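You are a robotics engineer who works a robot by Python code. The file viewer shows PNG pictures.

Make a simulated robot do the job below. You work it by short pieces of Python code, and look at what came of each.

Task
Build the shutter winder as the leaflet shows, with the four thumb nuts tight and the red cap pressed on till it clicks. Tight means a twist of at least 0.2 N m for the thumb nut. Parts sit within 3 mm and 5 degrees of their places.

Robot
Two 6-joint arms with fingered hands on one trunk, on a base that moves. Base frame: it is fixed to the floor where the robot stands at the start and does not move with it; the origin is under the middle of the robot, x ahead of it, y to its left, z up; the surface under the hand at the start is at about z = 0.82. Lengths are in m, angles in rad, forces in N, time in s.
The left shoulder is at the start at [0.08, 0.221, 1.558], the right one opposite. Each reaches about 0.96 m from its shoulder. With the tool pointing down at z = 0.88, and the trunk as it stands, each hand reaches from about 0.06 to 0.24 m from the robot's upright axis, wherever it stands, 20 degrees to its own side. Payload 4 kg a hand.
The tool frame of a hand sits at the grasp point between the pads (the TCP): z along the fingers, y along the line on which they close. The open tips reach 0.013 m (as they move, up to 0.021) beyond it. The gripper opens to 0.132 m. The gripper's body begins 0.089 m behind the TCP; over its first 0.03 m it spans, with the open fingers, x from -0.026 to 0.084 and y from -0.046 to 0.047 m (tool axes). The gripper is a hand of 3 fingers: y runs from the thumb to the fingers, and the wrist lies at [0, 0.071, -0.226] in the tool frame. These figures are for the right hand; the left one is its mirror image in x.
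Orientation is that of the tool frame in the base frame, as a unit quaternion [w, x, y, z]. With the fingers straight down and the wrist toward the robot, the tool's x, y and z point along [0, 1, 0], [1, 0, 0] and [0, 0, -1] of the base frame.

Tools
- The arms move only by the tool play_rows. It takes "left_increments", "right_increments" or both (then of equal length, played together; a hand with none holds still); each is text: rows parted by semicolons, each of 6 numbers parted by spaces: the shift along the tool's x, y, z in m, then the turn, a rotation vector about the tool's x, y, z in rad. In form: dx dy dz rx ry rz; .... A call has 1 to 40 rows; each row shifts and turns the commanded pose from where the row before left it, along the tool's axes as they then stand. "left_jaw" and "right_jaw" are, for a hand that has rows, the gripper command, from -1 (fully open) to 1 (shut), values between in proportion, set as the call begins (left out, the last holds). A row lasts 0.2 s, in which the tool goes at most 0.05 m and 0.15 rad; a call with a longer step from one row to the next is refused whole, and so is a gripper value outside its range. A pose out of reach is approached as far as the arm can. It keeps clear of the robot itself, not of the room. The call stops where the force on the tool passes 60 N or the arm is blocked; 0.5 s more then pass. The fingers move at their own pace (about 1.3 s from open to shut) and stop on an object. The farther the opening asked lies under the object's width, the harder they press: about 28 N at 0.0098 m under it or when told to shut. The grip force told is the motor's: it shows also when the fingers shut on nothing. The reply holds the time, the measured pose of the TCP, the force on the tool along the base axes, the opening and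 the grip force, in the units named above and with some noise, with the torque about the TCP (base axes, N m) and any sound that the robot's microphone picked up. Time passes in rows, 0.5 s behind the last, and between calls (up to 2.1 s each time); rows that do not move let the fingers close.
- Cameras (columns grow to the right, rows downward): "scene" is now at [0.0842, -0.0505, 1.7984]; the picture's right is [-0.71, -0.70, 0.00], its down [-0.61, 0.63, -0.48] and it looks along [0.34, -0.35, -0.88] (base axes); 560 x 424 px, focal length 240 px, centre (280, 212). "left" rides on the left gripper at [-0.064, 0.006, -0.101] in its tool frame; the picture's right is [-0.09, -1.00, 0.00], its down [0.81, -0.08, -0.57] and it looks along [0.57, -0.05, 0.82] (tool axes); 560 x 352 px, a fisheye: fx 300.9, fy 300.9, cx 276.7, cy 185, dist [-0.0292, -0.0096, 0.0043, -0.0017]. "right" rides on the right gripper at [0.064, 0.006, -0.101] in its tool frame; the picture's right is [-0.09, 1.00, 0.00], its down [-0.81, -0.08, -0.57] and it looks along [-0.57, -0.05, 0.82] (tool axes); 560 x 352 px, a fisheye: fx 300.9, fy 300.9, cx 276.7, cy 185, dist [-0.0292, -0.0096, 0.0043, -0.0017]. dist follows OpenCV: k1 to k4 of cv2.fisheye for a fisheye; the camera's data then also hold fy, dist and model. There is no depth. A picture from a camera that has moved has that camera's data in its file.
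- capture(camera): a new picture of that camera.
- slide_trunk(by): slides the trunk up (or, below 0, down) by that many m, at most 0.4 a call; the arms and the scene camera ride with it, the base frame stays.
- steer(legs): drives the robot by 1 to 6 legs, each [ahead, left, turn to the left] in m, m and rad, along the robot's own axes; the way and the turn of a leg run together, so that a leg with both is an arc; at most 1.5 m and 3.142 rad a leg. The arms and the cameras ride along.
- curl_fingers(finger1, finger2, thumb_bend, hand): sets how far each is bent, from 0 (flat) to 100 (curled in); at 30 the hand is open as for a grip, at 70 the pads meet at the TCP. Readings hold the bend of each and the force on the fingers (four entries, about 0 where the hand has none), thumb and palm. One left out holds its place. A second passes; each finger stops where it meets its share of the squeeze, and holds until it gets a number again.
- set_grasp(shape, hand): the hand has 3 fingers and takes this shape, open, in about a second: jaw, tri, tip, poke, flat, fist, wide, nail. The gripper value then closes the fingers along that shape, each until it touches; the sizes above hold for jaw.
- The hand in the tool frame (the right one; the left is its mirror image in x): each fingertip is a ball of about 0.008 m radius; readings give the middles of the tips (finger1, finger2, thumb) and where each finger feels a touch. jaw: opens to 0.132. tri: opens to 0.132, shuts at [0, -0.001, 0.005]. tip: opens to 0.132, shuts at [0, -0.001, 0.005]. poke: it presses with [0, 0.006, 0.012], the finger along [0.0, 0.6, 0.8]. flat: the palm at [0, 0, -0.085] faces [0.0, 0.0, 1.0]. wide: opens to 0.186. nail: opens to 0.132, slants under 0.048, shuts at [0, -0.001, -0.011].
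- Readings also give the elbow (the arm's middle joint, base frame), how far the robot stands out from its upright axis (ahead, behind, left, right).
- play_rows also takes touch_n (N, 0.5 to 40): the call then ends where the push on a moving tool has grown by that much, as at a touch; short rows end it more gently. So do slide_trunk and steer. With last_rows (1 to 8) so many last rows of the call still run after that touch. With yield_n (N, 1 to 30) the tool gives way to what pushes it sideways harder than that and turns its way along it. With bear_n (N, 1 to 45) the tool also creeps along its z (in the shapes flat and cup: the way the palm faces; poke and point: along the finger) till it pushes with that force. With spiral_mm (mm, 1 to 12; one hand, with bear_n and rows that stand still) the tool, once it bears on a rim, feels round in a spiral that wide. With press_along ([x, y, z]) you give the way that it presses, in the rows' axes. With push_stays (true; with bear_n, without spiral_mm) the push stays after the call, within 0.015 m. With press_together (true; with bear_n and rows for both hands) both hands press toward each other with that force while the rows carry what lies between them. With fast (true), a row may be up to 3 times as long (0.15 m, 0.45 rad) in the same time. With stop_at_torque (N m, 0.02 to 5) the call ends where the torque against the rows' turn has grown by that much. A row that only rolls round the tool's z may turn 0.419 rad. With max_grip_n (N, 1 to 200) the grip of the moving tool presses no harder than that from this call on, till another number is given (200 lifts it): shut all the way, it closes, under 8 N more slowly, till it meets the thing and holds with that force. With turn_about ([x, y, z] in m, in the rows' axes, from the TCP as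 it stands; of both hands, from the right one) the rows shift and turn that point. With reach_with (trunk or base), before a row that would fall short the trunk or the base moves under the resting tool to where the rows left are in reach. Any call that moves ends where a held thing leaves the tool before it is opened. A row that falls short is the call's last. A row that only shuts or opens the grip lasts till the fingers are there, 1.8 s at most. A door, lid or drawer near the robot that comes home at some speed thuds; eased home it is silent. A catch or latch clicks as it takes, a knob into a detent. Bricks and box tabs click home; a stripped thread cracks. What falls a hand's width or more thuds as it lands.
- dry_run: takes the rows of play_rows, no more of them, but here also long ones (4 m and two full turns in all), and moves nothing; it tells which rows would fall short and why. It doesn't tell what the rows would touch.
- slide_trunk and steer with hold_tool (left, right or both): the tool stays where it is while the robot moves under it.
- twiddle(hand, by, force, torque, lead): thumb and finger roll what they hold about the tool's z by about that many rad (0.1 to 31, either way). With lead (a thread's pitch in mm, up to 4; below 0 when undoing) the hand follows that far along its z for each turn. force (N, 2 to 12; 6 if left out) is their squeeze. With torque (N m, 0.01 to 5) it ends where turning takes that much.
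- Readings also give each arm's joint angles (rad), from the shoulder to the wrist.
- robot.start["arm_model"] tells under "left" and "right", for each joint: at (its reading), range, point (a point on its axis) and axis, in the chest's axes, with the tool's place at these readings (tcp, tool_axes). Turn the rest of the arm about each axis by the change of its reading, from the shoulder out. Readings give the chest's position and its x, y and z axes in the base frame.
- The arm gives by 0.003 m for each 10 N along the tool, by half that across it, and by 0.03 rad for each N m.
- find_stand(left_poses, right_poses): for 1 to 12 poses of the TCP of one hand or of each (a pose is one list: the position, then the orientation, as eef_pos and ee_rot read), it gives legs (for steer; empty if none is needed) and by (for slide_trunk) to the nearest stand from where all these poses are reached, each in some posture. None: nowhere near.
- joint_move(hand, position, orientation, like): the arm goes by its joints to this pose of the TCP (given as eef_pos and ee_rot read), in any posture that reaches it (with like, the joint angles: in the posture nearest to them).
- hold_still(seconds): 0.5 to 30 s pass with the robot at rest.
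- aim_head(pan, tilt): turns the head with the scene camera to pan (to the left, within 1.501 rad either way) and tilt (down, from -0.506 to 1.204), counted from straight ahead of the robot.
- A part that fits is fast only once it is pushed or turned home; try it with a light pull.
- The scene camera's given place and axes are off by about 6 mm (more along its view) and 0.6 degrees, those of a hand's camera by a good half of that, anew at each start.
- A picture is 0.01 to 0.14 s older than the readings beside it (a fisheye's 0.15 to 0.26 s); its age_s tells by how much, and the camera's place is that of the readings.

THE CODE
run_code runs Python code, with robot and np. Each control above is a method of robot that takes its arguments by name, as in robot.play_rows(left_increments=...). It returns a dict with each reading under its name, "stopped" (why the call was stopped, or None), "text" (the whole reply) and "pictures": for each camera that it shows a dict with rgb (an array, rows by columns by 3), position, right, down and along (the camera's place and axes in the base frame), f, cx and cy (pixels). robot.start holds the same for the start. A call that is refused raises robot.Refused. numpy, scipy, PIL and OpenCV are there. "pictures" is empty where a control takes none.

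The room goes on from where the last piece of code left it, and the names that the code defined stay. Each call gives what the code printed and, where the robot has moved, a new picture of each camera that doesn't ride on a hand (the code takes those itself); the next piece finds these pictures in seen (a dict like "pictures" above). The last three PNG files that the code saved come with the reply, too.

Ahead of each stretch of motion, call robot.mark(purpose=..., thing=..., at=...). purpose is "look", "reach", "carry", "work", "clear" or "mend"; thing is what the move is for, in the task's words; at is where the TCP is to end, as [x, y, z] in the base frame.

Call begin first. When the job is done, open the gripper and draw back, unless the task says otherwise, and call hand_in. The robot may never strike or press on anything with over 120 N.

Request:
begin()

```text
The code runs in /workdir/runs/start0.
t: 0.0
left_eef_pos: [0.563, -0.0769, 0.9852]
left_ee_rot: [-0.001, 0.707, 0.707, 0.001]
left_ft_force: [-0.4, 0.1, 0.2]
left_torque: [-0.01, 0.0, 0.01]
left_finger_gap: 0.132
left_finger_force: 0.1
left_shape: jaw
left_bend: [30.0, 30.0, 30.0]
left_finger forces: [0.0, 0.0, 0.0, 0.0, 0.0, 0.0]
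left_fingertips: [[-0.0124, 0.0742, 0.0053], [0.0122, 0.0743, 0.0053], [0.0003, -0.0757, 0.0043]]
left_joint angles: [-0.494, 0.824, 0.0, 0.51, 0.333, -1.948, 0.518]
left_elbow: [0.3465, 0.078, 1.3332]
right_eef_pos: [0.6004, -0.2216, 0.942]
right_ee_rot: [-0.001, 0.707, 0.707, -0.001]
right_ft_force: [-0.3, 0.7, -0.7]
right_torque: [0.01, -0.01, -0.02]
right_finger_gap: 0.132
right_finger_force: 0.1
right_shape: jaw
right_bend: [30.0, 30.0, 30.0]
right_finger forces: [0.1, 0.0, 0.0, 0.1, 0.0, 0.0]
right_fingertips: [[0.0118, 0.0742, 0.0053], [-0.012, 0.0743, 0.0042], [-0.0004, -0.0756, 0.0038]]
right_joint angles: [0.0, 0.677, 0.0, 0.651, 0.0, -2.023, 0.0]
right_elbow: [0.3432, -0.2212, 1.2905]
trunk travel left (down, up): [-0.811, 0.029]
robot x, y, heading: [-0.0002, 0.0004, -0.001]
stands out: [0.726, 0.29, 0.317, 0.294]
chest position: [0.0057, -0.0016, 1.5577]
chest axes: [[1.0, 0.0, -0.0035], [0.0, 1.0, 0.0009], [0.0035, -0.0009, 1.0]]
head pan, tilt: [-0.796, 1.063]
at 0 s; pictures: scene
```

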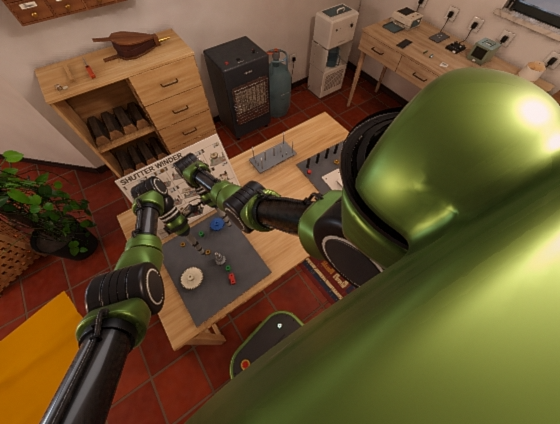

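```python
from PIL import Image
import numpy as np, cv2, json
print(robot.start.keys())
print(robot.start['arm_model'])
def save(p,name,s=2):
    im=Image.fromarray(p['rgb']); im=im.resize((im.width*s,im.height*s),Image.LANCZOS); im.save(name)
for c in ['scene','left','right']:
    r=robot.capture(camera=c)
    p=r['pictures'][c]
    print({k:v for k,v in p.items() if k!='rgb'})
    save(p,c+'.png',2)
```

```text
dict_keys(['stopped', 'text', 't', 'left_eef_pos', 'left_ee_rot', 'left_ft_force', 'left_torque', 'left_finger_gap', 'left_finger_force', 'left_shape', 'left_bend', 'left_finger forces', 'left_fingertips', 'left_joint angles', 'left_elbow', 'right_eef_pos', 'right_ee_rot', 'right_ft_force', 'right_torque', 'right_finger_gap', 'right_finger_force', 'right_shape', 'right_bend', 'right_finger forces', 'right_fingertips', 'right_joint angles', 'right_elbow', 'trunk travel left (down, up)', 'robot x, y, heading', 'stands out', 'chest position', 'chest axes', 'head pan, tilt', 'pictures', 'arm_model'])
{'left': {'at': [-0.49445, 0.82345, 0.0, 0.50929, 0.33283, -1.94726, 0.51871], 'range': [[-1.8675, 1.8675], [-1.15192, 2.16421], [0.0, 0.0], [0.03491, 2.56563], [-2.86234, 2.86234], [-2.00713, 2.00713], [-3.00197, 3.00197]], 'point': [[0.0742, 0.2223, 0.1038], [0.0745, 0.2222, 0.0002], [0.1474, 0.183, -0.076], [0.3401, 0.0792, -0.2258], [0.4261, 0.0329, -0.2881], [0.6252, -0.0744, -0.3421], [0.5805, -0.0744, -0.396]], 'axis': [[-0.0035, 0.0009, 1.0], [-0.4746, -0.8802, -0.0009], [0.0, 0.0, 0.0], [-0.4746, -0.8802, -0.0009], [-0.8562, 0.4614, 0.2323], [-0.3818, -0.8682, 0.317], [0.6384, 0.0003, 0.7697]], 'slides': [False, False, False, False, False, False, False], 'tcp': [0.5558, -0.0745, -0.5681], 'tool_axes': [[0.0003, 1.0, -0.0006], [1.0, -0.0003, 0.0058], [0.0058, -0.0006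, -1.0]]}, 'right': {'at': [0.0, 0.67684, 0.0, 0.65066, -0.00017, -2.02319, 0.0], 'range': [[-1.8675, 1.8675], [-1.15192, 2.16421], [0.0, 0.0], [0.03491, 2.56563], [-2.86234, 2.86234], [-2.00713, 2.00713], [-3.00197, 3.00197]], 'point': [[0.0742, -0.2194, 0.1042], [0.0745, -0.2195, 0.0006], [0.1453, -0.2195, -0.0869], [0.3399, -0.2197, -0.267], [0.4372, -0.2198, -0.3299], [0.6631, -0.2198, -0.3851], [0.6184, -0.2199, -0.439]], 'axis': [[0.0035, -0.0009, -1.0], [-0.0001, -1.0, 0.0009], [0.0, 0.0, 0.0], [-0.0001, -1.0, 0.0009], [0.9714, -0.0003, -0.2376], [0.0, -1.0, 0.001], [-0.6383, -0.0007, -0.7698]], 'slides': [False, False, False, False, False, False, False], 'tcp': [0.5937, -0.2201, -0.6112], 'tool_axes': [[0.0, 1.0, -0.001], [1.0, 0.0, 0.0058], [0.0058, -0.001, -1.0]]}}
{'position': array([ 0.0842, -0.0505,  1.7984]), 'right': array([-0.715 , -0.6991,  0.0019]), 'down': array([-0.6128,  0.6254, -0.4831]), 'along': array([ 0.3366, -0.3466, -0.8756]), 'f': 239.5, 'cx': 280.0, 'cy': 212.0, 'age_s': 0.037}
{'position': array([ 0.5692, -0.1416,  1.0866]), 'right': array([-9.957e-01, -9.270e-02,  7.000e-04]), 'down': array([-0.0755,  0.8139,  0.576 ]), 'along': array([-0.0539,  0.5735, -0.8174]), 'f': 300.9, 'cx': 276.7, 'cy': 185.0, 'fy': 300.9, 'dist': array([-0.0292, -0.0096,  0.0043, -0.0017]), 'model': 'fisheye', 'age_s': 0.188}
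{'position': array([ 0.6059, -0.1578,  1.0434]), 'right': array([ 0.9957, -0.0929, -0.0011]), 'down': array([-0.0756, -0.8159,  0.5733]), 'along': array([-0.0541, -0.5707, -0.8194]), 'f': 300.9, 'cx': 276.7, 'cy': 185.0, 'fy': 300.9, 'dist': array([-0.0292, -0.0096,  0.0043, -0.0017]), 'model': 'fisheye', 'age_s': 0.241}
at 0 s; pictures: scene.png, left.png, right.png
```

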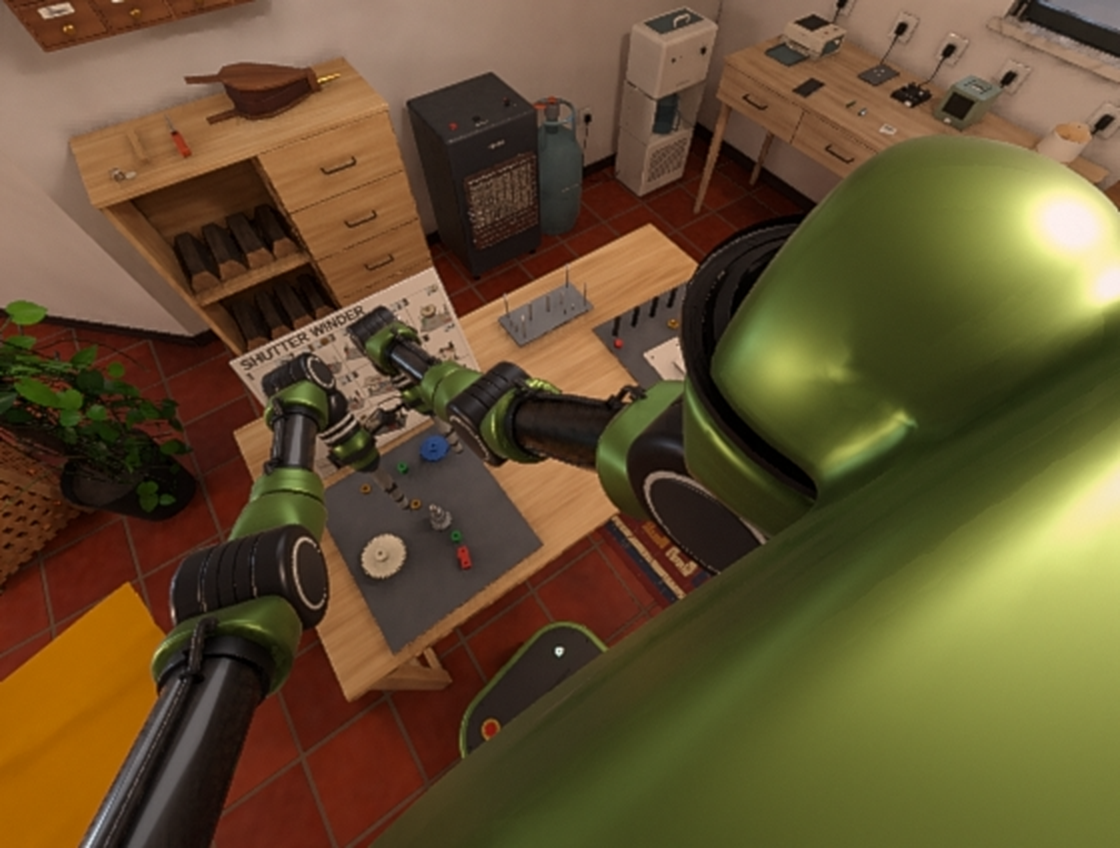

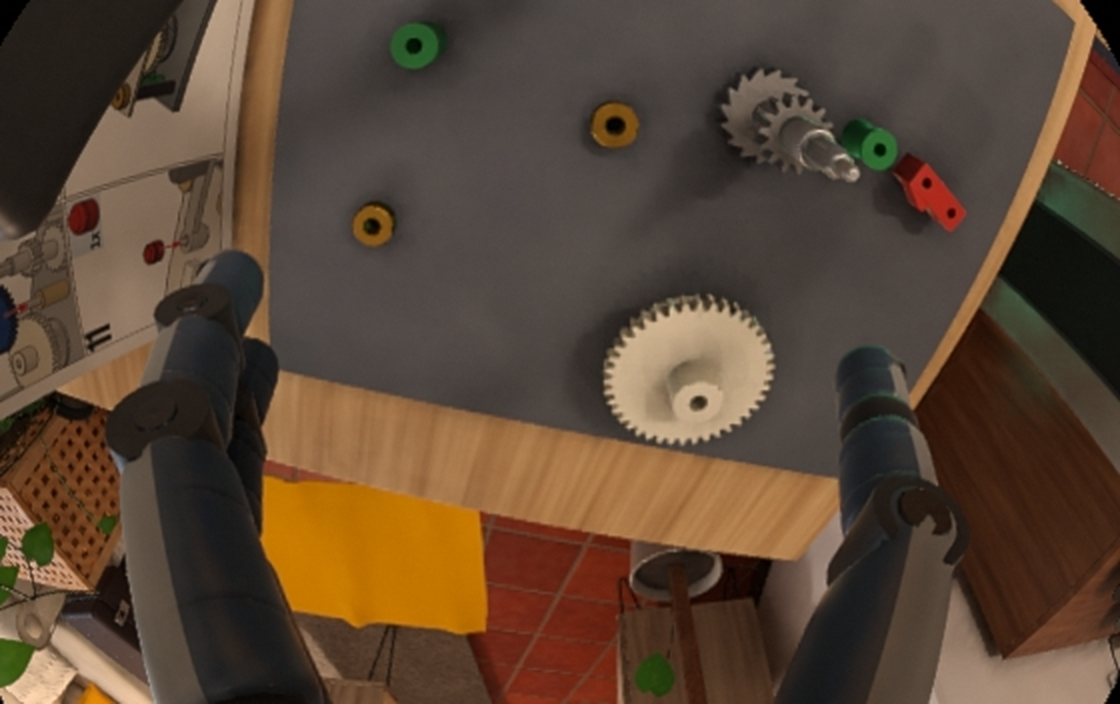

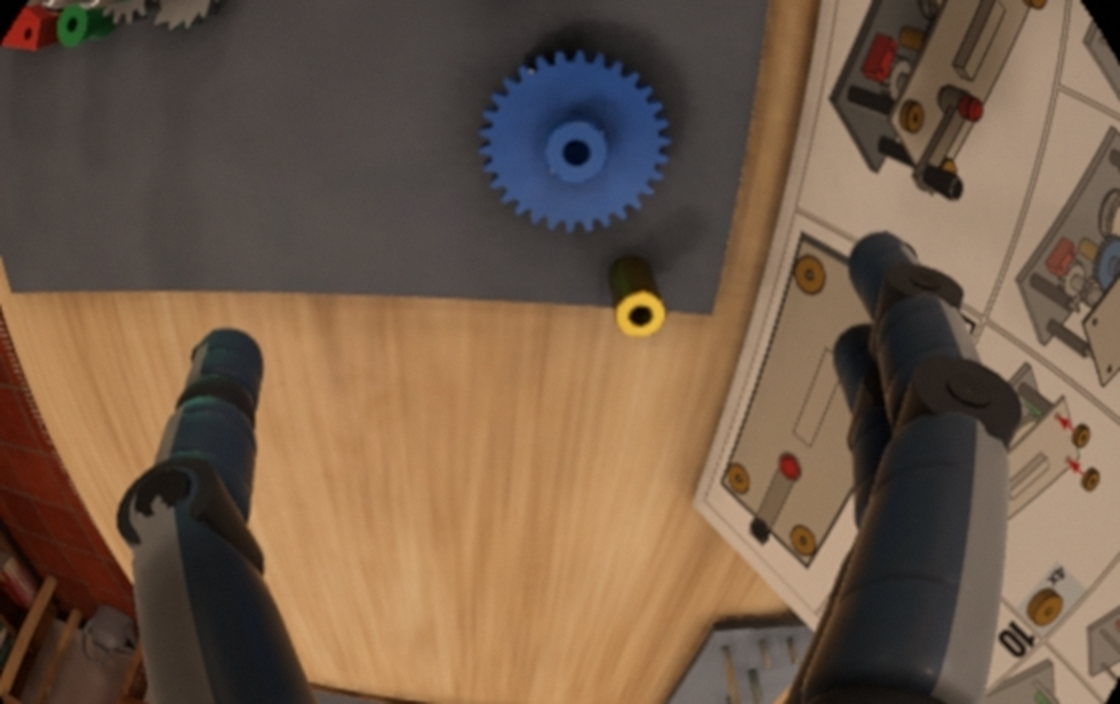

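```python
from scipy.spatial.transform import Rotation as Rot
def ray(p,u,v):
    if p.get('model')=='fisheye':
        K=np.array([[p['f'],0,p['cx']],[0,p['fy'],p['cy']],[0,0,1]])
        x=(u-p['cx'])/p['f']; y=(v-p['cy'])/p['fy']
        td=np.hypot(x,y); k=p['dist']; th=td
        for _ in range(20):
            f=th*(1+k[0]*th**2+k[1]*th**4+k[2]*th**6+k[3]*th**8)-td
            df=1+3*k[0]*th**2+5*k[1]*th**4+7*k[2]*th**6+9*k[3]*th**8
            th-=f/df
        s=np.sin(th)/td if td>1e-9 else 1
        d=np.array([x*s,y*s,np.cos(th)])
    else:
        d=np.array([(u-p['cx'])/p['f'],(v-p['cy'])/p['f'],1.0])
    d=d[0]*np.array(p['right'])+d[1]*np.array(p['down'])+d[2]*np.array(p['along'])
    return d/np.linalg.norm(d)
def onz(p,u,v,z):
    d=ray(p,u,v); o=np.array(p['position']); return o+d*(z-o[2])/d[2]
def proj(p,X):
    X=np.atleast_2d(np.array(X,float))-np.array(p['position'])
    x=X@np.array(p['right']);y=X@np.array(p['down']);z=X@np.array(p['along'])
    if p.get('model')=='fisheye':
        r=np.hypot(x,y); th=np.arctan2(r,z); k=p['dist']
        td=th*(1+k[0]*th**2+k[1]*th**4+k[2]*th**6+k[3]*th**8)
        s=np.where(r>1e-12,td/np.maximum(r,1e-12),0)
        return np.stack([p['cx']+p['f']*x*s,p['cy']+p['fy']*y*s],1)
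    return np.stack([p['cx']+p['f']*x/z,p['cy']+p['f']*y/z],1)
def tri(obs):
    A=np.zeros((3,3));b=np.zeros(3)
    for p,u,v in obs:
        d=ray(p,u,v);M=np.eye(3)-np.outer(d,d);A+=M;b+=M@np.array(p['position'])
    X=np.linalg.solve(A,b)
    return X,[np.round(proj(p,X)[0]-[u,v],1) for p,u,v in obs]
P={}
for c in ['scene','left','right']:
    P[c+'0']=robot.capture(camera=c)['pictures'][c]
s=P['scene0']
np.set_printoptions(precision=4,suppress=True)
for n,(u,v) in dict(table_nl=(350,700),table_fl=(235,433),table_fr=(650,226),mat_nl=(395,652),mat_nr=(541,545),base_a=(497,322),base_b=(571,283),base_c=(592,305),base_d=(520,347),mat2=(594,328),cap=(618,343),white=(383,556),blue=(433,448),ratchet=(440,520),pawl=(463,557)).items():
    print(n,onz(s,u/2,v/2,0.82))
def crop(p,box,name,sc=6):
    im=Image.fromarray(p['rgb']).crop(box); im=im.resize((im.width*sc,im.height*sc),Image.BICUBIC); im.save(name)
crop(s,(100,100,360,340),'a.png',5)
r=P['right0']
print(tri([(s,433/2,448/2),(r,576/2,152/2)]))
print(tri([(s,365/2,489/2),(P['left0'],373/2,226/2)]))
print(tri([(s,415/2,504/2),(P['left0'],614/2,125/2)]))
```

```text
table_nl [0.3358 0.2208 0.82  ]
table_fl [0.9789 0.1035 0.82  ]
table_fr [ 0.744  -1.1171  0.82  ]
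mat_nl [0.3418 0.1192 0.82  ]
mat_nr [ 0.2903 -0.2083  0.82  ]
base_a [ 0.7945 -0.5414  0.82  ]
base_b [ 0.752  -0.7799  0.82  ]
base_c [ 0.6554 -0.7611  0.82  ]
base_d [ 0.6908 -0.5271  0.82  ]
mat2 [ 0.5977 -0.7059  0.82  ]
cap [ 0.5202 -0.7125  0.82  ]
white [0.5029 0.031  0.82  ]
blue [ 0.6226 -0.1917  0.82  ]
ratchet [ 0.4793 -0.0969  0.82  ]
pawl [ 0.3857 -0.0809  0.82  ]
(array([ 0.6066, -0.196 ,  0.8549]), [array([ 1.2, -1.8]), array([ -4.2, -14.2])])
(array([ 0.6504, -0.0279,  0.8149]), [array([0.6, 0.1]), array([-1.9,  1.5])])
(array([ 0.5397, -0.0861,  0.8269]), [array([ 1.2, -0.4]), array([-2.6,  4.9])])
at 0 s; pictures: a.png
```

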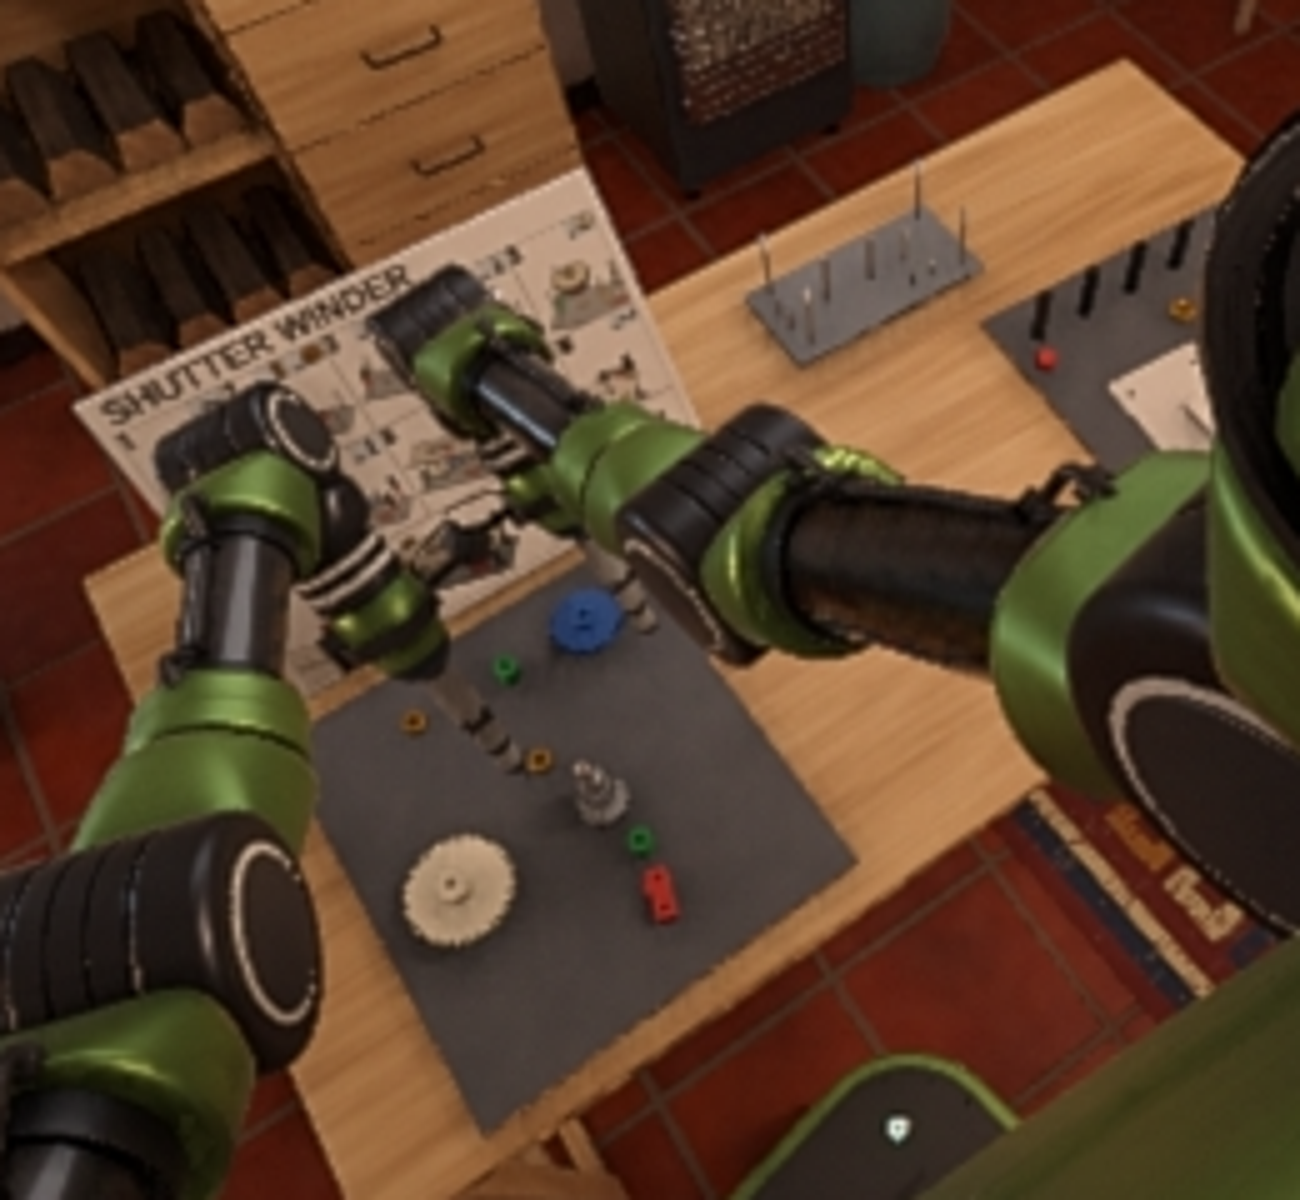

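```python
from scipy.optimize import least_squares
AM=robot.start['arm_model']
LAST={'r':robot.start}
def q2R(q): return Rot.from_quat([q[1],q[2],q[3],q[0]]).as_matrix()
def R2q(R):
    q=Rot.from_matrix(R).as_quat(); return [q[3],q[0],q[1],q[2]]
def fk_chest(h,q,allp=False):
    m=AM[h]; R=np.eye(3); t=np.zeros(3); pts=[]
    for i in range(7):
        a=np.array(m['axis'][i]); p=np.array(m['point'][i])
        pts.append(R@p+t)
        if np.linalg.norm(a)<0.5: continue
        Ri=Rot.from_rotvec(a/np.linalg.norm(a)*(q[i]-m['at'][i])).as_matrix()
        t=R@(p-Ri@p)+t; R=R@Ri
    T=R@np.array(m['tcp'])+t; RR=R@np.array(m['tool_axes']).T
    return (T,RR,pts) if allp else (T,RR)
def chest(r=None):
    r=r or LAST['r']
    return np.array(r['chest position']),np.array(r['chest axes']).T
def fk(h,q,ch=None):
    c,Rc=ch or chest(); T,R=fk_chest(h,q); return c+Rc@T,Rc@R
def ik(h,pos,R,q0,ch=None):
    idx=[0,1,3,4,5,6]; rg=np.array(AM[h]['range'])[idx]
    def f(x):
        q=np.zeros(7);q[idx]=x;T,RR=fk(h,q,ch)
        return np.r_[T-pos,0.3*Rot.from_matrix(RR@R.T).as_rotvec()]
    x0=np.clip(np.array(q0)[idx],rg[:,0]+1e-4,rg[:,1]-1e-4)
    s=least_squares(f,x0,bounds=(rg[:,0],rg[:,1]),xtol=1e-6,ftol=1e-6)
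    q=np.zeros(7);q[idx]=s.x
    return q,np.linalg.norm(s.fun),float(np.min(np.minimum(s.x-rg[:,0],rg[:,1]-s.x)))
for h in ['left','right']:
    print(fk(h,robot.start[h+'_joint angles']),robot.start[h+'_eef_pos'])
r=P['right0'];l=P['left0']
print('BR',onz(r,695/2,503/2,0.825),'B2',onz(r,822/2,0,0.825),'left',onz(l,256/2,0,0.825),onz(l,228/2,300/2,0.825))
print(onz(s,160,237,0.825))
print(robot.start['text'][:300])
```

```text
(array([ 0.56  , -0.0757,  0.9881]), array([[ 0.0006,  1.    ,  0.0027],
       [ 1.    , -0.0006, -0.0006],
       [-0.0006,  0.0027, -1.    ]])) [0.563, -0.0769, 0.9852]
(array([ 0.5975, -0.2211,  0.9444]), array([[ 0.    ,  1.    ,  0.003 ],
       [ 1.    , -0.    ,  0.0001],
       [ 0.0001,  0.003 , -1.    ]])) [0.6004, -0.2216, 0.942]
BR [ 0.6605 -0.4057  0.825 ] B2 [ 0.7052 -0.1538  0.825 ] left [ 0.7031 -0.1473  0.825 ] [0.7345 0.0116 0.825 ]
[0.7467 0.0219 0.825 ]
t: 0.0
left_eef_pos: [0.563, -0.0769, 0.9852]
left_ee_rot: [-0.001, 0.707, 0.707, 0.001]
left_ft_force: [-0.4, 0.1, 0.2]
left_torque: [-0.01, 0.0, 0.01]
left_finger_gap: 0.132
left_finger_force: 0.1
left_shape: jaw
left_bend: [30.0, 30.0, 30.0]
left_finger forces: [0.0, 0.0, 0.0, 0.0, 0.0, 0.0]
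left
at 0 s; pictures: none, as the robot has not moved
```

```python
BR=np.array([0.6605,-0.4057,0.825])
ex=np.array([np.cos(np.radians(-10)),np.sin(np.radians(-10)),0]); ey=np.array([-ex[1],ex[0],0]); ez=np.array([0,0,1.])
d=ray(s,216.5,133.5); o=np.array(s['position'])
t=(BR-o)@ey/(d@ey); TR=o+t*d; print(TR,(TR-BR)@ex,(TR-BR)[2], np.linalg.norm(TR-BR))
up=(TR-BR)/np.linalg.norm(TR-BR); n=np.cross(up,ey); 
if n[2]<0:n=-n
d=ray(s,115.3,181.3); t=(BR-o)@n/(d@n); TL=o+t*d; print(TL,(TL-BR)@ey,(TL-BR)@up,n)
```

```text
[ 0.8587 -0.4407  1.0338] 0.20127520844858332 0.20875518326358322 0.2899835100060569
[0.9358 0.0002 1.0331] 0.4475396929225619 0.2890419810291126 [-0.7089  0.125   0.6941]
at 0 s; pictures: none, as the robot has not moved
```

```python
def UV(X): X=np.array(X); return np.array([X@ex,X@ey,X[2]])
def XY(u,v,z): return ex*u+ey*v+ez*z
for z in (0.15,0.25,0.35):
    print(z,[onz(s,u/2,v/2,z)[:2] for u,v in [(460,745),(467,705),(548,624),(580,625),(603,645)]])
def Rdown(yaw):
    # tool y points along heading yaw (base frame), tool z down
    y=np.array([np.cos(yaw),np.sin(yaw),0]); z=np.array([0,0,-1.]); return np.stack([np.cross(y,z),y,z],1)
for yaw in (90,135,-90,-135):
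  for h in ('left','right'):
    poses=[list(XY(u,v,z))+R2q(Rdown(np.radians(yaw-10))) for u,v in [(0.865,-0.41),(0.865,-0.625)] for z in (0.86,0.98)]
    r=robot.find_stand(**{h+'_poses':poses}); print(yaw,h,r['text'][:300])
```

```text
0.15 [array([0.1875, 0.2497]), array([0.249 , 0.1713]), array([ 0.2351, -0.1545]), array([ 0.16  , -0.2238]), array([ 0.0687, -0.2318])]
0.25 [array([0.1813, 0.2314]), array([0.239 , 0.1579]), array([ 0.226 , -0.1482]), array([ 0.1554, -0.2133]), array([ 0.0697, -0.2208])]
0.35 [array([0.175 , 0.2132]), array([0.229 , 0.1444]), array([ 0.2168, -0.1419]), array([ 0.1508, -0.2028]), array([ 0.0706, -0.2098])]
90 left legs: [[0.075, -0.3, 0.0], [0.0, 0.0, -1.571]]
by: -0.2
90 right legs: [[0.15, -0.15, 0.0], [0.0, 0.0, 0.524]]
by: -0.2
135 left legs: [[0.075, -0.525, 0.0], [0.0, 0.0, -0.524]]
by: -0.3
135 right legs: [[0.15, -0.225, 0.0]]
by: -0.3
-90 left legs: [[0.0, -0.675, 0.0], [0.0, 0.0, -1.571]]
by: -0.2
-90 right legs: [[0.075, -0.525, 0.0], [0.0, 0.0, 0.524]]
by: -0.1
-135 left legs: [[0.075, -0.6, 0.0], [0.0, 0.0, -0.524]]
by: -0.3
-135 right legs: [[0.15, -0.225, 0.0], [0.0, 0.0, 0.262]]
by: -0.3
at 0 s; pictures: scene
```

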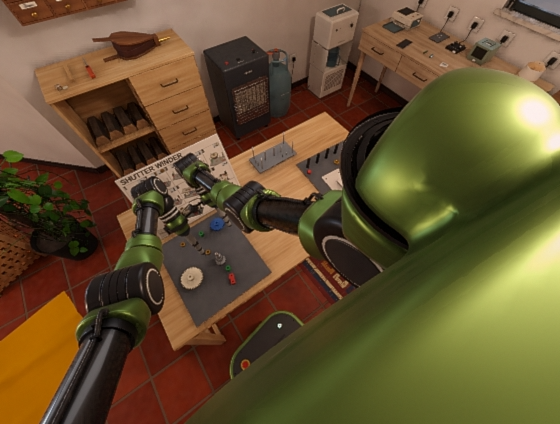

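```python
def chest_at(u0,v0,H,hd=-10):
    a=np.radians(hd); Rc=Rot.from_euler('z',a).as_matrix(); return XY(u0,v0,H)+Rc@np.array([0.005,0,0]),Rc
rng=np.random.default_rng(0)
def ik_all(h,pos,R,ch):
    out=[]
    c,Rc=ch
    rel=Rc.T@(pos-c)-np.array([0.074,0.221 if h=='left' else -0.221,0]); a=np.arctan2(rel[1],rel[0]); j1=a if h=='left' else -a
    for j5,j6,j7 in [(0.7,-1.2,1.7),(-0.7,-1.2,-1.7),(0.7,-1.2,-1.7),(-0.7,-1.2,1.7)]:
        q,e,m=ik(h,pos,R,[j1,0.8,0,1.0,j5,j6,j7],ch)
        if e<1e-3 and q[5]<0: out.append((m,q))
    return max(out,key=lambda x:x[0]) if out else None
for H in (1.25,1.35):
  ch=chest_at(0.16,-0.46,H)
  for h,yaws,pts in [('left',(-90,-120,-150),[(0.825,-0.6,0.85),(0.825,-0.45,0.85),(0.49,0.118,0.85),(0.39,-0.01,0.83),(0.65,-0.08,0.83)]),('right',(90,120,150),[(0.865,-0.41,0.86),(0.865,-0.625,0.86),(0.68,-0.65,0.85),(0.5,-0.75,0.83),(0.4,-0.85,0.83)])]:
    for yaw in yaws:
        o=[]
        for pt in pts:
            z=ik_all(h,XY(*pt),Rdown(np.radians(yaw-10)),ch)
            o.append('  --  ' if z is None else '%.2f(el %.2f j7 %.1f)'%(z[0],z[1][3],z[1][6]))
        print(H,h,yaw,o)
```

```text
1.25 left -90 ['  --  ', '  --  ', '0.32(el 2.12 j7 -2.6)', '0.04(el 2.52 j7 -2.6)', '0.10(el 1.96 j7 -2.1)']
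1.25 left -120 ['0.36(el 0.45 j7 -1.5)', '0.22(el 1.18 j7 -1.8)', '  --  ', '  --  ', '0.35(el 2.07 j7 -2.5)']
1.25 left -150 ['0.53(el 0.88 j7 -2.0)', '0.46(el 1.36 j7 -2.3)', '0.25(el 2.14 j7 2.8)', '0.03(el 2.54 j7 2.7)', '0.01(el 2.12 j7 -3.0)']
1.25 right 90 ['  --  ', '0.08(el 1.05 j7 -1.6)', '  --  ', '  --  ', '  --  ']
1.25 right 120 ['0.33(el 0.74 j7 -1.7)', '0.33(el 1.26 j7 -2.1)', '0.11(el 2.01 j7 -2.2)', '0.06(el 2.51 j7 -2.4)', '  --  ']
1.25 right 150 ['0.54(el 1.03 j7 -2.2)', '0.46(el 1.41 j7 -2.5)', '0.33(el 2.10 j7 -2.6)', '0.01(el 2.56 j7 -2.9)', '  --  ']
1.35 left -90 ['  --  ', '0.21(el 0.62 j7 -1.2)', '0.52(el 1.94 j7 -2.5)', '0.28(el 2.29 j7 -2.4)', '0.32(el 1.77 j7 -1.9)']
1.35 left -120 ['  --  ', '0.42(el 0.95 j7 -1.7)', '  --  ', '  --  ', '0.61(el 1.87 j7 -2.4)']
1.35 left -150 ['0.48(el 0.51 j7 -1.8)', '0.67(el 1.16 j7 -2.2)', '0.34(el 1.96 j7 2.7)', '0.26(el 2.30 j7 2.5)', '0.04(el 1.92 j7 -3.0)']
1.35 right 90 ['  --  ', '0.29(el 0.79 j7 -1.4)', '0.02(el 1.71 j7 -1.6)', '0.19(el 2.20 j7 -1.8)', '0.22(el 2.34 j7 -2.2)']
1.35 right 120 ['  --  ', '0.53(el 1.06 j7 -1.9)', '0.33(el 1.83 j7 -2.0)', '0.29(el 2.28 j7 -2.2)', '0.19(el 2.38 j7 -2.8)']
1.35 right 150 ['0.73(el 0.76 j7 -2.0)', '0.57(el 1.23 j7 -2.4)', '0.50(el 1.92 j7 -2.5)', '0.22(el 2.32 j7 -2.8)', '0.19(el 2.38 j7 2.7)']
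at 0 s; pictures: none, as the robot has not moved
```

```python
from scipy.spatial.transform import Slerp
def upd(r):
    LAST['r']=r; return r
def pose(h,r=None):
    r=r or LAST['r']; return np.array(r[h+'_eef_pos'],float),q2R(r[h+'_ee_rot'])
def dense(start,wps,blend=0.04):
    # polyline in (pos, R) with rounded corners; returns dense list
    K=[start]+[(np.array(p,float),R) for p,R in wps]
    pts=[];
    L=[max(np.linalg.norm(K[i+1][0]-K[i][0]),0.33*Rot.from_matrix(K[i][1].T@K[i+1][1]).magnitude(),1e-6) for i in range(len(K)-1)]
    def lerp(a,b,t):
        return (a[0]+(b[0]-a[0])*t, a[1]@Rot.from_rotvec(Rot.from_matrix(a[1].T@b[1]).as_rotvec()*t).as_matrix())
    cur=K[0]
    for i in range(1,len(K)):
        if i<len(K)-1:
            b=min(blend,0.5*L[i-1],0.5*L[i])
            A=lerp(K[i],K[i-1],b/L[i-1]);B=lerp(K[i],K[i+1],b/L[i])
            for t in np.linspace(0,1,25)[:-1]: pts.append(lerp(cur,A,t))
            for t in np.linspace(0,1,13)[:-1]: pts.append(lerp(lerp(A,K[i],t),lerp(K[i],B,t),t))
            cur=B
        else:
            for t in np.linspace(0,1,25): pts.append(lerp(cur,K[i],t))
    return pts,lerp
def plan(start,wps,n=None,vmax=0.04,wmax=0.135,blend=0.04):
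    pts,lerp=dense(start,wps,blend)
    ds=[max(np.linalg.norm(pts[i+1][0]-pts[i][0])/vmax,Rot.from_matrix(pts[i][1].T@pts[i+1][1]).magnitude()/wmax,1e-9) for i in range(len(pts)-1)]
    S=np.r_[0,np.cumsum(ds)]
    def prof(n):
        w=np.ones(n)
        if n>=5: w[0]=w[-1]=0.35; w[1]=w[-2]=0.75
        elif n>=3: w[0]=w[-1]=0.55
        return w
    nmin=1
    while prof(nmin).sum()<S[-1]: nmin+=1
    n=max(n or 0,nmin)
    w=prof(n); c=np.cumsum(w)/w.sum()*S[-1]
    out=[]
    for x in c:
        i=min(np.searchsorted(S,x,side='right')-1,len(ds)-1)
        out.append(lerp(pts[i],pts[i+1],min(1,(x-S[i])/ds[i])))
    return out
def rows_of(start,ps):
    rows=[];p0,R0=start
    for p,R in ps:
        rows.append(np.r_[R0.T@(p-p0),Rot.from_matrix(R0.T@R).as_rotvec()]);p0,R0=p,R
    return rows
def txt(rows): return '; '.join(' '.join('%.5f'%x for x in r) for r in rows)
def simulate(h,ps,q=None,ch=None):
    q=np.array(q if q is not None else LAST['r'][h+'_joint angles']); worst=(0,9); el=9; c,Rc=ch or chest(); log=[]
    for p,R in ps:
        q,e,m=ik(h,p,R,q,ch); pts=fk_chest(h,q,True)[2]; E=c+Rc@pts[3]
        log.append((e,m,E[2]))
    log=np.array(log)
    return 'maxerr %.4f minmargin %.2f(end %.2f) elbow zmin %.3f qend %s'%(log[:,0].max(),log[:,1].min(),log[-1,1],log[:,2].min(),np.round(q,2))
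def status(r,hs=('left','right')):
    print('t',r['t'],'stopped',r['stopped'])
    for h in hs:
        p,R=pose(h,r); 
        print(h,'uvz',np.round(UV(p),4),'yaw %.1f'%(np.degrees(np.arctan2(R[1,1],R[0,1]))+10),'tilt',np.round(UV(R[:,2])[:2],3),'F',r[h+'_ft_force'],'T',r[h+'_torque'],'gap',r[h+'_finger_gap'],'gf',r[h+'_finger_force'])
    for line in r['text'].split('\n'):
        if any(k in line.lower() for k in ('sound','click','thud','heard','spiral','felt','note','short','roll')): print('  >',line)
def go(left=None,right=None,dry=False,n=None,vmax=0.04,wmax=0.135,blend=0.04,quiet=False,tail=0,**kw):
    W={h:w for h,w in (('left',left),('right',right)) if w is not None}
    N=max([len(plan(pose(h),w,n,vmax,wmax,blend)) for h,w in W.items()])
    args={}
    for h,w in W.items():
        ps=plan(pose(h),w,N,vmax,wmax,blend)
        args[h+'_increments']=txt(rows_of(pose(h),ps)+[np.zeros(6)]*tail)
        if dry: print(h,N,simulate(h,ps))
    if dry:
        print(robot.dry_run(**args)['text'][:600]); return
    r=upd(robot.play_rows(**args,**kw))
    if not quiet: status(r,tuple(W))
    return r
def Ry(yaw): return Rdown(np.radians(yaw-10))   # yaw in table frame, degrees
U0,V0,DZ=0.15,-0.46,-0.21
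def pre(uvz,R):  # pose now that becomes (uvz,R) after the drive and slide
    Rz=Rot.from_euler('z',np.radians(10)).as_matrix()
    return np.array([uvz[0]-U0,uvz[1]-V0,uvz[2]-DZ]),Rz@R
CAMT={'left':np.array([-0.064,0.006,-0.101]),'right':np.array([0.064,0.006,-0.101])}
nL=n.copy(); upL=up.copy()
def leaf_pose(a,b,dist):
    # left hand, camera facing the leaflet at a (from right edge), b (up)
    R=Rot.from_rotvec(-ey*np.radians(9)).as_matrix()@Ry(-85)
    c=BR+ey*a+upL*b+nL*dist
    return c-R@CAMT['left'],R
pL,RL=leaf_pose(0.19,0.145,0.27); print(UV(pL),RL@np.array([0.57,-0.05,0.82]),-nL, UV(RL@np.array([-0.09,-1,0])))
tl=pre(UV(pL),RL); tr=pre((0.53,-0.85,1.08),Ry(115))
print(tl[0],tr[0])
wl=[(np.array([0.55,0.03,1.03]),Rdown(np.radians(-55))),tl]
wr=[(np.array([0.56,-0.28,0.99]),Rdown(np.radians(65))),tr]
go(wl,wr,dry=True,blend=0.1)
```

```text
[ 0.7054 -0.0833  1.0269] [ 0.6917 -0.0209 -0.7218] [ 0.7089 -0.125  -0.6941] [-0.1746  0.9884 -0.0277]
[0.5554 0.3767 1.2369] [ 0.38 -0.39  1.29]
left 19 maxerr 0.0849 minmargin 0.00(end 0.00) elbow zmin 1.209 qend [ 0.19  0.43  0.    1.96 -0.75 -2.01 -2.09]
right 19 maxerr 0.0343 minmargin 0.00(end 0.00) elbow zmin 1.192 qend [ 0.36  0.16  0.    2.53 -0.54 -2.01 -2.79]
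left hand would fall short: row 2, 3, 4, 5, 6, 7, 8, 9, 10, 11, 12, 13, 14, 15, 16, 17, 18, 19 (row 2: joint 5 at its end (1 is at the shoulder); short by 0.005 m and 0.035 rad; no clear posture reaches the last pose from here; it does with the base -0.1 m ahead and 0.0 to the left; it does with the tool turned by [0.262, 0.017, 0.035] rad about the base axes; with reach_with the robot looks for a place from which the rows are in reach)
right hand would fall short: row 2, 3, 4, 5, 6, 7, 8, 9, 10, 11, 12, 13, 14, 15, 16, 17, 18, 19 (row 2: joint 5 at its end (1 is at the shoulder); short by 0.0
at 0 s; pictures: scene
```

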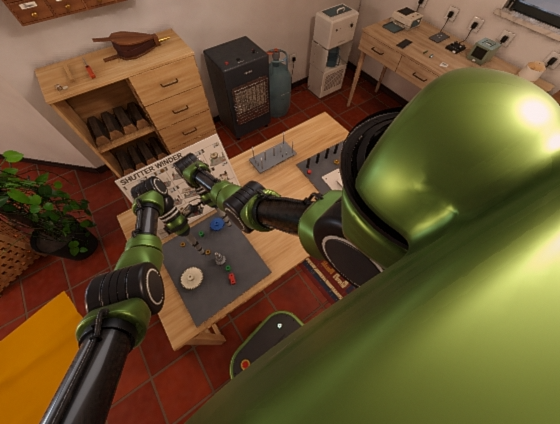

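```python
CAMR={'left':np.array([[-0.09,-1.0,0.0],[0.81,-0.08,-0.57],[0.57,-0.05,0.82]]).T,'right':np.array([[-0.09,1.0,0.0],[-0.81,-0.08,-0.57],[-0.57,-0.05,0.82]]).T}
for h in ('left','right'):
    p=P[h+'0']; T,R=pose(h,robot.start)
    M=R.T@np.stack([p['right'],p['down'],p['along']],1); U_,_,Vt=np.linalg.svd(M); CAMR[h]=U_@Vt
    print(h,CAMR[h].T,R.T@(p['position']-T))
def cam_pose(h,c,along,right):
    a=along/np.linalg.norm(along); r=right-a*(right@a); r/=np.linalg.norm(r)
    Rc=np.stack([r,np.cross(a,r),a],1); R=Rc@CAMR[h].T
    return c-R@CAMT[h],R
def leaf_pose(a,b,dist,roll=0):
    c=BR+ey*a+upL*b+nL*dist
    return cam_pose('left',c,-nL,Rot.from_rotvec(-nL*np.radians(roll)).apply(ey))
for H in (1.35,1.45):
  ch=chest_at(U0,V0,H)
  for roll in (-30,0,30,60,90):
    o=[]
    for a,b,dist in [(0.19,0.145,0.27),(0.33,0.2,0.18),(0.11,0.2,0.18),(0.11,0.08,0.18)]:
        p,R=leaf_pose(a,b,dist,roll); z=ik_all('left',p,R,ch)
        o.append('  --  ' if z is None else '%.2f(el %.2f j7 %.1f)'%(z[0],z[1][3],z[1][6]))
    print(H,roll,o)
```

```text
left [[-0.0927 -0.9957 -0.0009]
 [ 0.8156 -0.0754 -0.5737]
 [ 0.5712 -0.0539  0.819 ]] [-0.0644  0.0062 -0.1016]
right [[-0.0929  0.9957 -0.0018]
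 [-0.8159 -0.0772 -0.573 ]
 [-0.5707 -0.0518  0.8195]] [ 0.0638  0.0052 -0.1014]
1.35 -30 ['  --  ', '0.16(el 1.26 j7 -1.8)', '  --  ', '  --  ']
1.35 0 ['0.08(el 2.01 j7 -2.2)', '0.41(el 1.45 j7 -2.1)', '0.15(el 1.63 j7 -1.9)', '0.22(el 1.84 j7 -1.9)']
1.35 30 ['0.45(el 2.12 j7 -2.4)', '0.56(el 1.63 j7 -2.4)', '0.48(el 1.72 j7 -2.2)', '0.55(el 1.88 j7 -2.1)']
1.35 60 ['0.31(el 2.20 j7 -2.7)', '0.21(el 1.76 j7 -2.8)', '0.54(el 1.81 j7 -2.5)', '0.66(el 1.91 j7 -2.3)']
1.35 90 ['  --  ', '0.31(el 1.80 j7 2.7)', '0.22(el 1.89 j7 -2.8)', '0.59(el 1.92 j7 -2.4)']
1.45 -30 ['0.02(el 1.82 j7 -1.7)', '0.38(el 1.11 j7 -1.7)', '0.13(el 1.44 j7 -1.5)', '0.24(el 1.61 j7 -1.4)']
1.45 0 ['0.29(el 1.90 j7 -2.0)', '0.62(el 1.31 j7 -2.0)', '0.34(el 1.49 j7 -1.8)', '0.43(el 1.64 j7 -1.7)']
1.45 30 ['0.60(el 1.97 j7 -2.2)', '0.74(el 1.46 j7 -2.3)', '0.63(el 1.56 j7 -2.0)', '0.71(el 1.65 j7 -1.8)']
1.45 60 ['0.56(el 2.01 j7 -2.4)', '0.47(el 1.55 j7 -2.5)', '0.82(el 1.61 j7 -2.2)', '0.92(el 1.64 j7 -1.9)']
1.45 90 ['0.33(el 2.00 j7 -2.7)', '0.25(el 1.56 j7 2.8)', '0.67(el 1.65 j7 -2.3)', '0.95(el 1.62 j7 -1.9)']
at 0 s; pictures: none, as the robot has not moved
```

```python
def jpath(h,goals,m=10,ch=None):
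    # waypoints along joint-linear paths through goals [(pos,R)]
    q=np.array(LAST['r'][h+'_joint angles']); p0,R0=pose(h); T0,RR0=fk(h,q); off=p0-T0; dR=R0@RR0.T
    out=[]
    for pos,R in goals:
        z=ik_all(h,pos-off,dR.T@R,ch or chest())
        assert z is not None,'no ik'
        q1=z[1]
        for t in np.linspace(0,1,m+1)[1:]:
            T,RR=fk(h,q+(q1-q)*t); out.append((T+off,dR@RR))
        out[-1]=(np.array(pos),R); q=q1
    return out
pL,RL=leaf_pose(0.19,0.145,0.27,20)
tl=pre(UV(pL),RL); tr=pre((0.58,-0.88,1.04),Ry(118))
wl=jpath('left',[tl]); wr=jpath('right',[tr])
for a,b in zip(wl,wr): print(a[0],a[1][:,2],b[0],b[1][:,2])
go(wl,wr,dry=True)
```

```text
[ 0.6146 -0.0626  0.998 ] [ 0.1512 -0.1386 -0.9788] [ 0.6288 -0.2296  0.9667] [ 0.1126  0.1286 -0.9853]
[ 0.6556 -0.0405  1.0189] [ 0.2633 -0.2547 -0.9305] [ 0.6457 -0.2406  0.9976] [ 0.191   0.2397 -0.9519]
[ 0.6845 -0.0106  1.0444] [ 0.3339 -0.3398 -0.8793] [ 0.6508 -0.2549  1.0318] [ 0.2315  0.3277 -0.916 ]
[0.7011 0.0271 1.0716] [ 0.3684 -0.3894 -0.8443] [ 0.6444 -0.2722  1.0668] [ 0.2383  0.3873 -0.8907]
[0.7057 0.0721 1.0986] [ 0.3769 -0.3989 -0.836 ] [ 0.6274 -0.2925  1.101 ] [ 0.2193  0.4141 -0.8835]
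[0.6992 0.1239 1.1247] [ 0.3696 -0.3642 -0.8549] [ 0.6013 -0.3155  1.1333] [ 0.1836  0.4044 -0.896 ]
[0.6818 0.1814 1.1505] [ 0.3527 -0.2826 -0.8921] [ 0.5674 -0.3407  1.1637] [ 0.1395  0.3562 -0.924 ]
[0.6533 0.243  1.1774] [ 0.3261 -0.1556 -0.9325] [ 0.527  -0.3673  1.1927] [ 0.0928  0.2699 -0.9584]
[0.613  0.3061 1.2069] [ 0.2836  0.0088 -0.959 ] [ 0.481  -0.3942  1.2211] [ 0.0464  0.1489 -0.9878]
[0.5598 0.3669 1.2402] [ 0.2152  0.1954 -0.9568] [ 0.43 -0.42  1.25] [ 0.  0. -1.]
left 21 maxerr 0.0000 minmargin 0.10(end 0.32) elbow zmin 1.212 qend [ 0.09  0.31  0.    2.09 -0.78 -1.69 -2.36]
right 21 maxerr 0.0000 minmargin 0.00(end 0.04) elbow zmin 1.205 qend [ 0.41  0.26  0.    2.33 -0.45 -1.97 -2.78]
every row is in reach
left fingertips at the last pose, as now bent (base frame): [[0.523, 0.308, 1.216], [0.546, 0.299, 1.219], [0.583, 0.439, 1.257]]
right fingertips at the last pose, as now bent (base frame): [[0.382, -0.359, 1.246], [0.403, -0.348, 1.246], [0.462, -0.485, 1.247]]
at 0 s; pictures: scene
```

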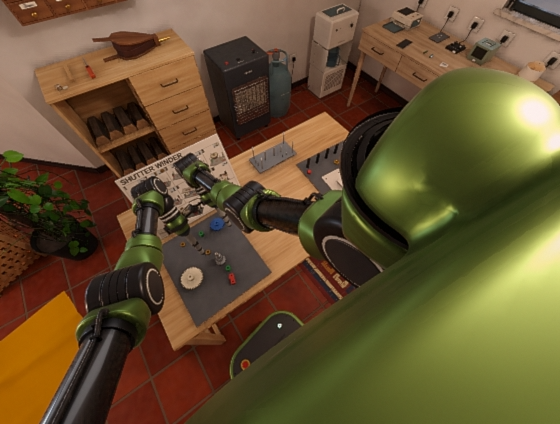

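```python
tr=pre((0.60,-0.88,1.03),Ry(115))
wl=jpath('left',[tl]); wr=jpath('right',[tr])
robot.mark(purpose='look',thing='leaflet',at=[float(x) for x in pL])
r=go(wl,wr)
print(tl[0],r['left_eef_pos'],tr[0],r['right_eef_pos'],r['stands out'],r['chest position'])
P['l1']=robot.capture(camera='left')['pictures']['left'];P['r1']=robot.capture(camera='right')['pictures']['right']
save(P['l1'],'left.png');save(P['r1'],'right.png')
```

```text
t 5.8 stopped None
left uvz [0.4844 0.46   1.2412] yaw -99.5 tilt [0.175 0.227] F [0.1, -0.3, 0.0] T [-0.02, 0.04, 0.0] gap 0.132 gf 0.1
right uvz [ 0.5152 -0.3325  1.2409] yaw 125.0 tilt [ 0.001 -0.002] F [0.2, -0.1, -0.3] T [0.01, -0.01, 0.04] gap 0.132 gf 0.0
[0.5598 0.3669 1.2402] [0.5569, 0.3689, 1.2412] [ 0.45 -0.42  1.24] [0.4496, -0.4169, 1.2409] [0.595, 0.29, 0.454, 0.5] [0.0042, -0.0006, 1.5583]
at 6 s; pictures: scene, left.png, right.png
```

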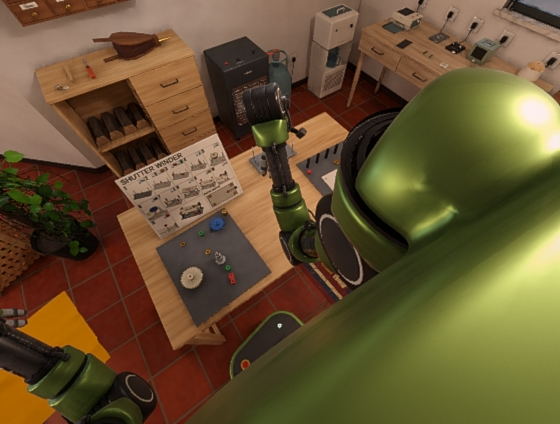

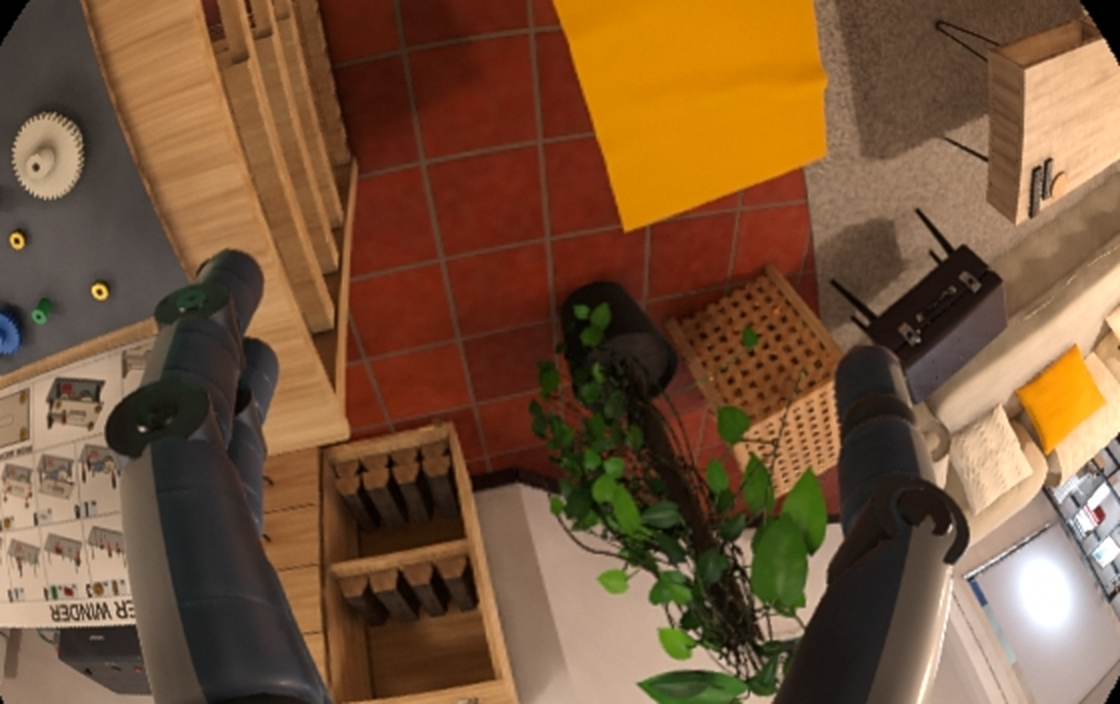

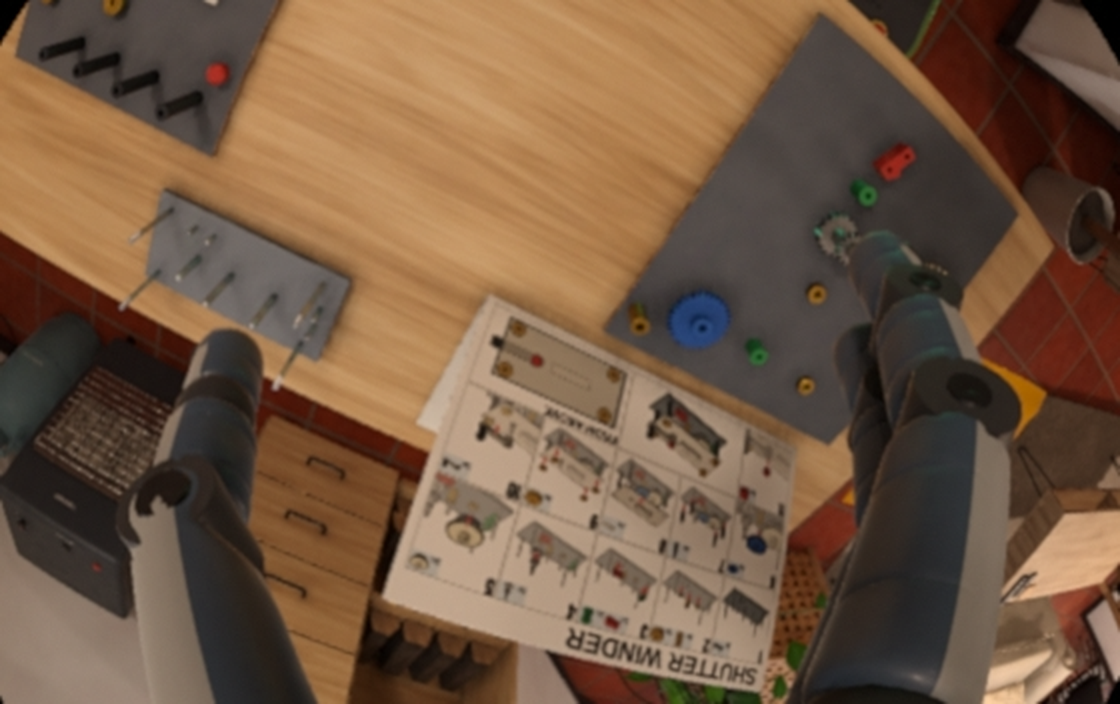

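```python
d=XY(U0,V0,0); a=Rot.from_euler('z',np.radians(5)).apply(d)
r=upd(robot.steer(legs=[[float(a[0]),float(a[1]),float(np.radians(-10))]]))
status(r); print(r['robot x, y, heading'],d)
P['l2']=robot.capture(camera='left')['pictures']['left'];P['r2']=robot.capture(camera='right')['pictures']['right']
save(P['l2'],'left.png');save(P['r2'],'right.png')
```

```text
t 9.7 stopped None
left uvz [ 0.7067 -0.0914  1.2422] yaw -109.9 tilt [0.217 0.19 ] F [-0.3, -0.4, 1.1] T [0.03, 0.02, 0.01] gap 0.132 gf 0.1
right uvz [ 0.5936 -0.8782  1.2436] yaw 114.4 tilt [ 0.003 -0.001] F [-0.5, -0.2, 0.6] T [0.03, -0.02, -0.03] gap 0.132 gf 0.0
[0.0648, -0.4784, -0.18] [ 0.0678 -0.4791  0.    ]
at 10 s; pictures: scene, left.png, right.png
```

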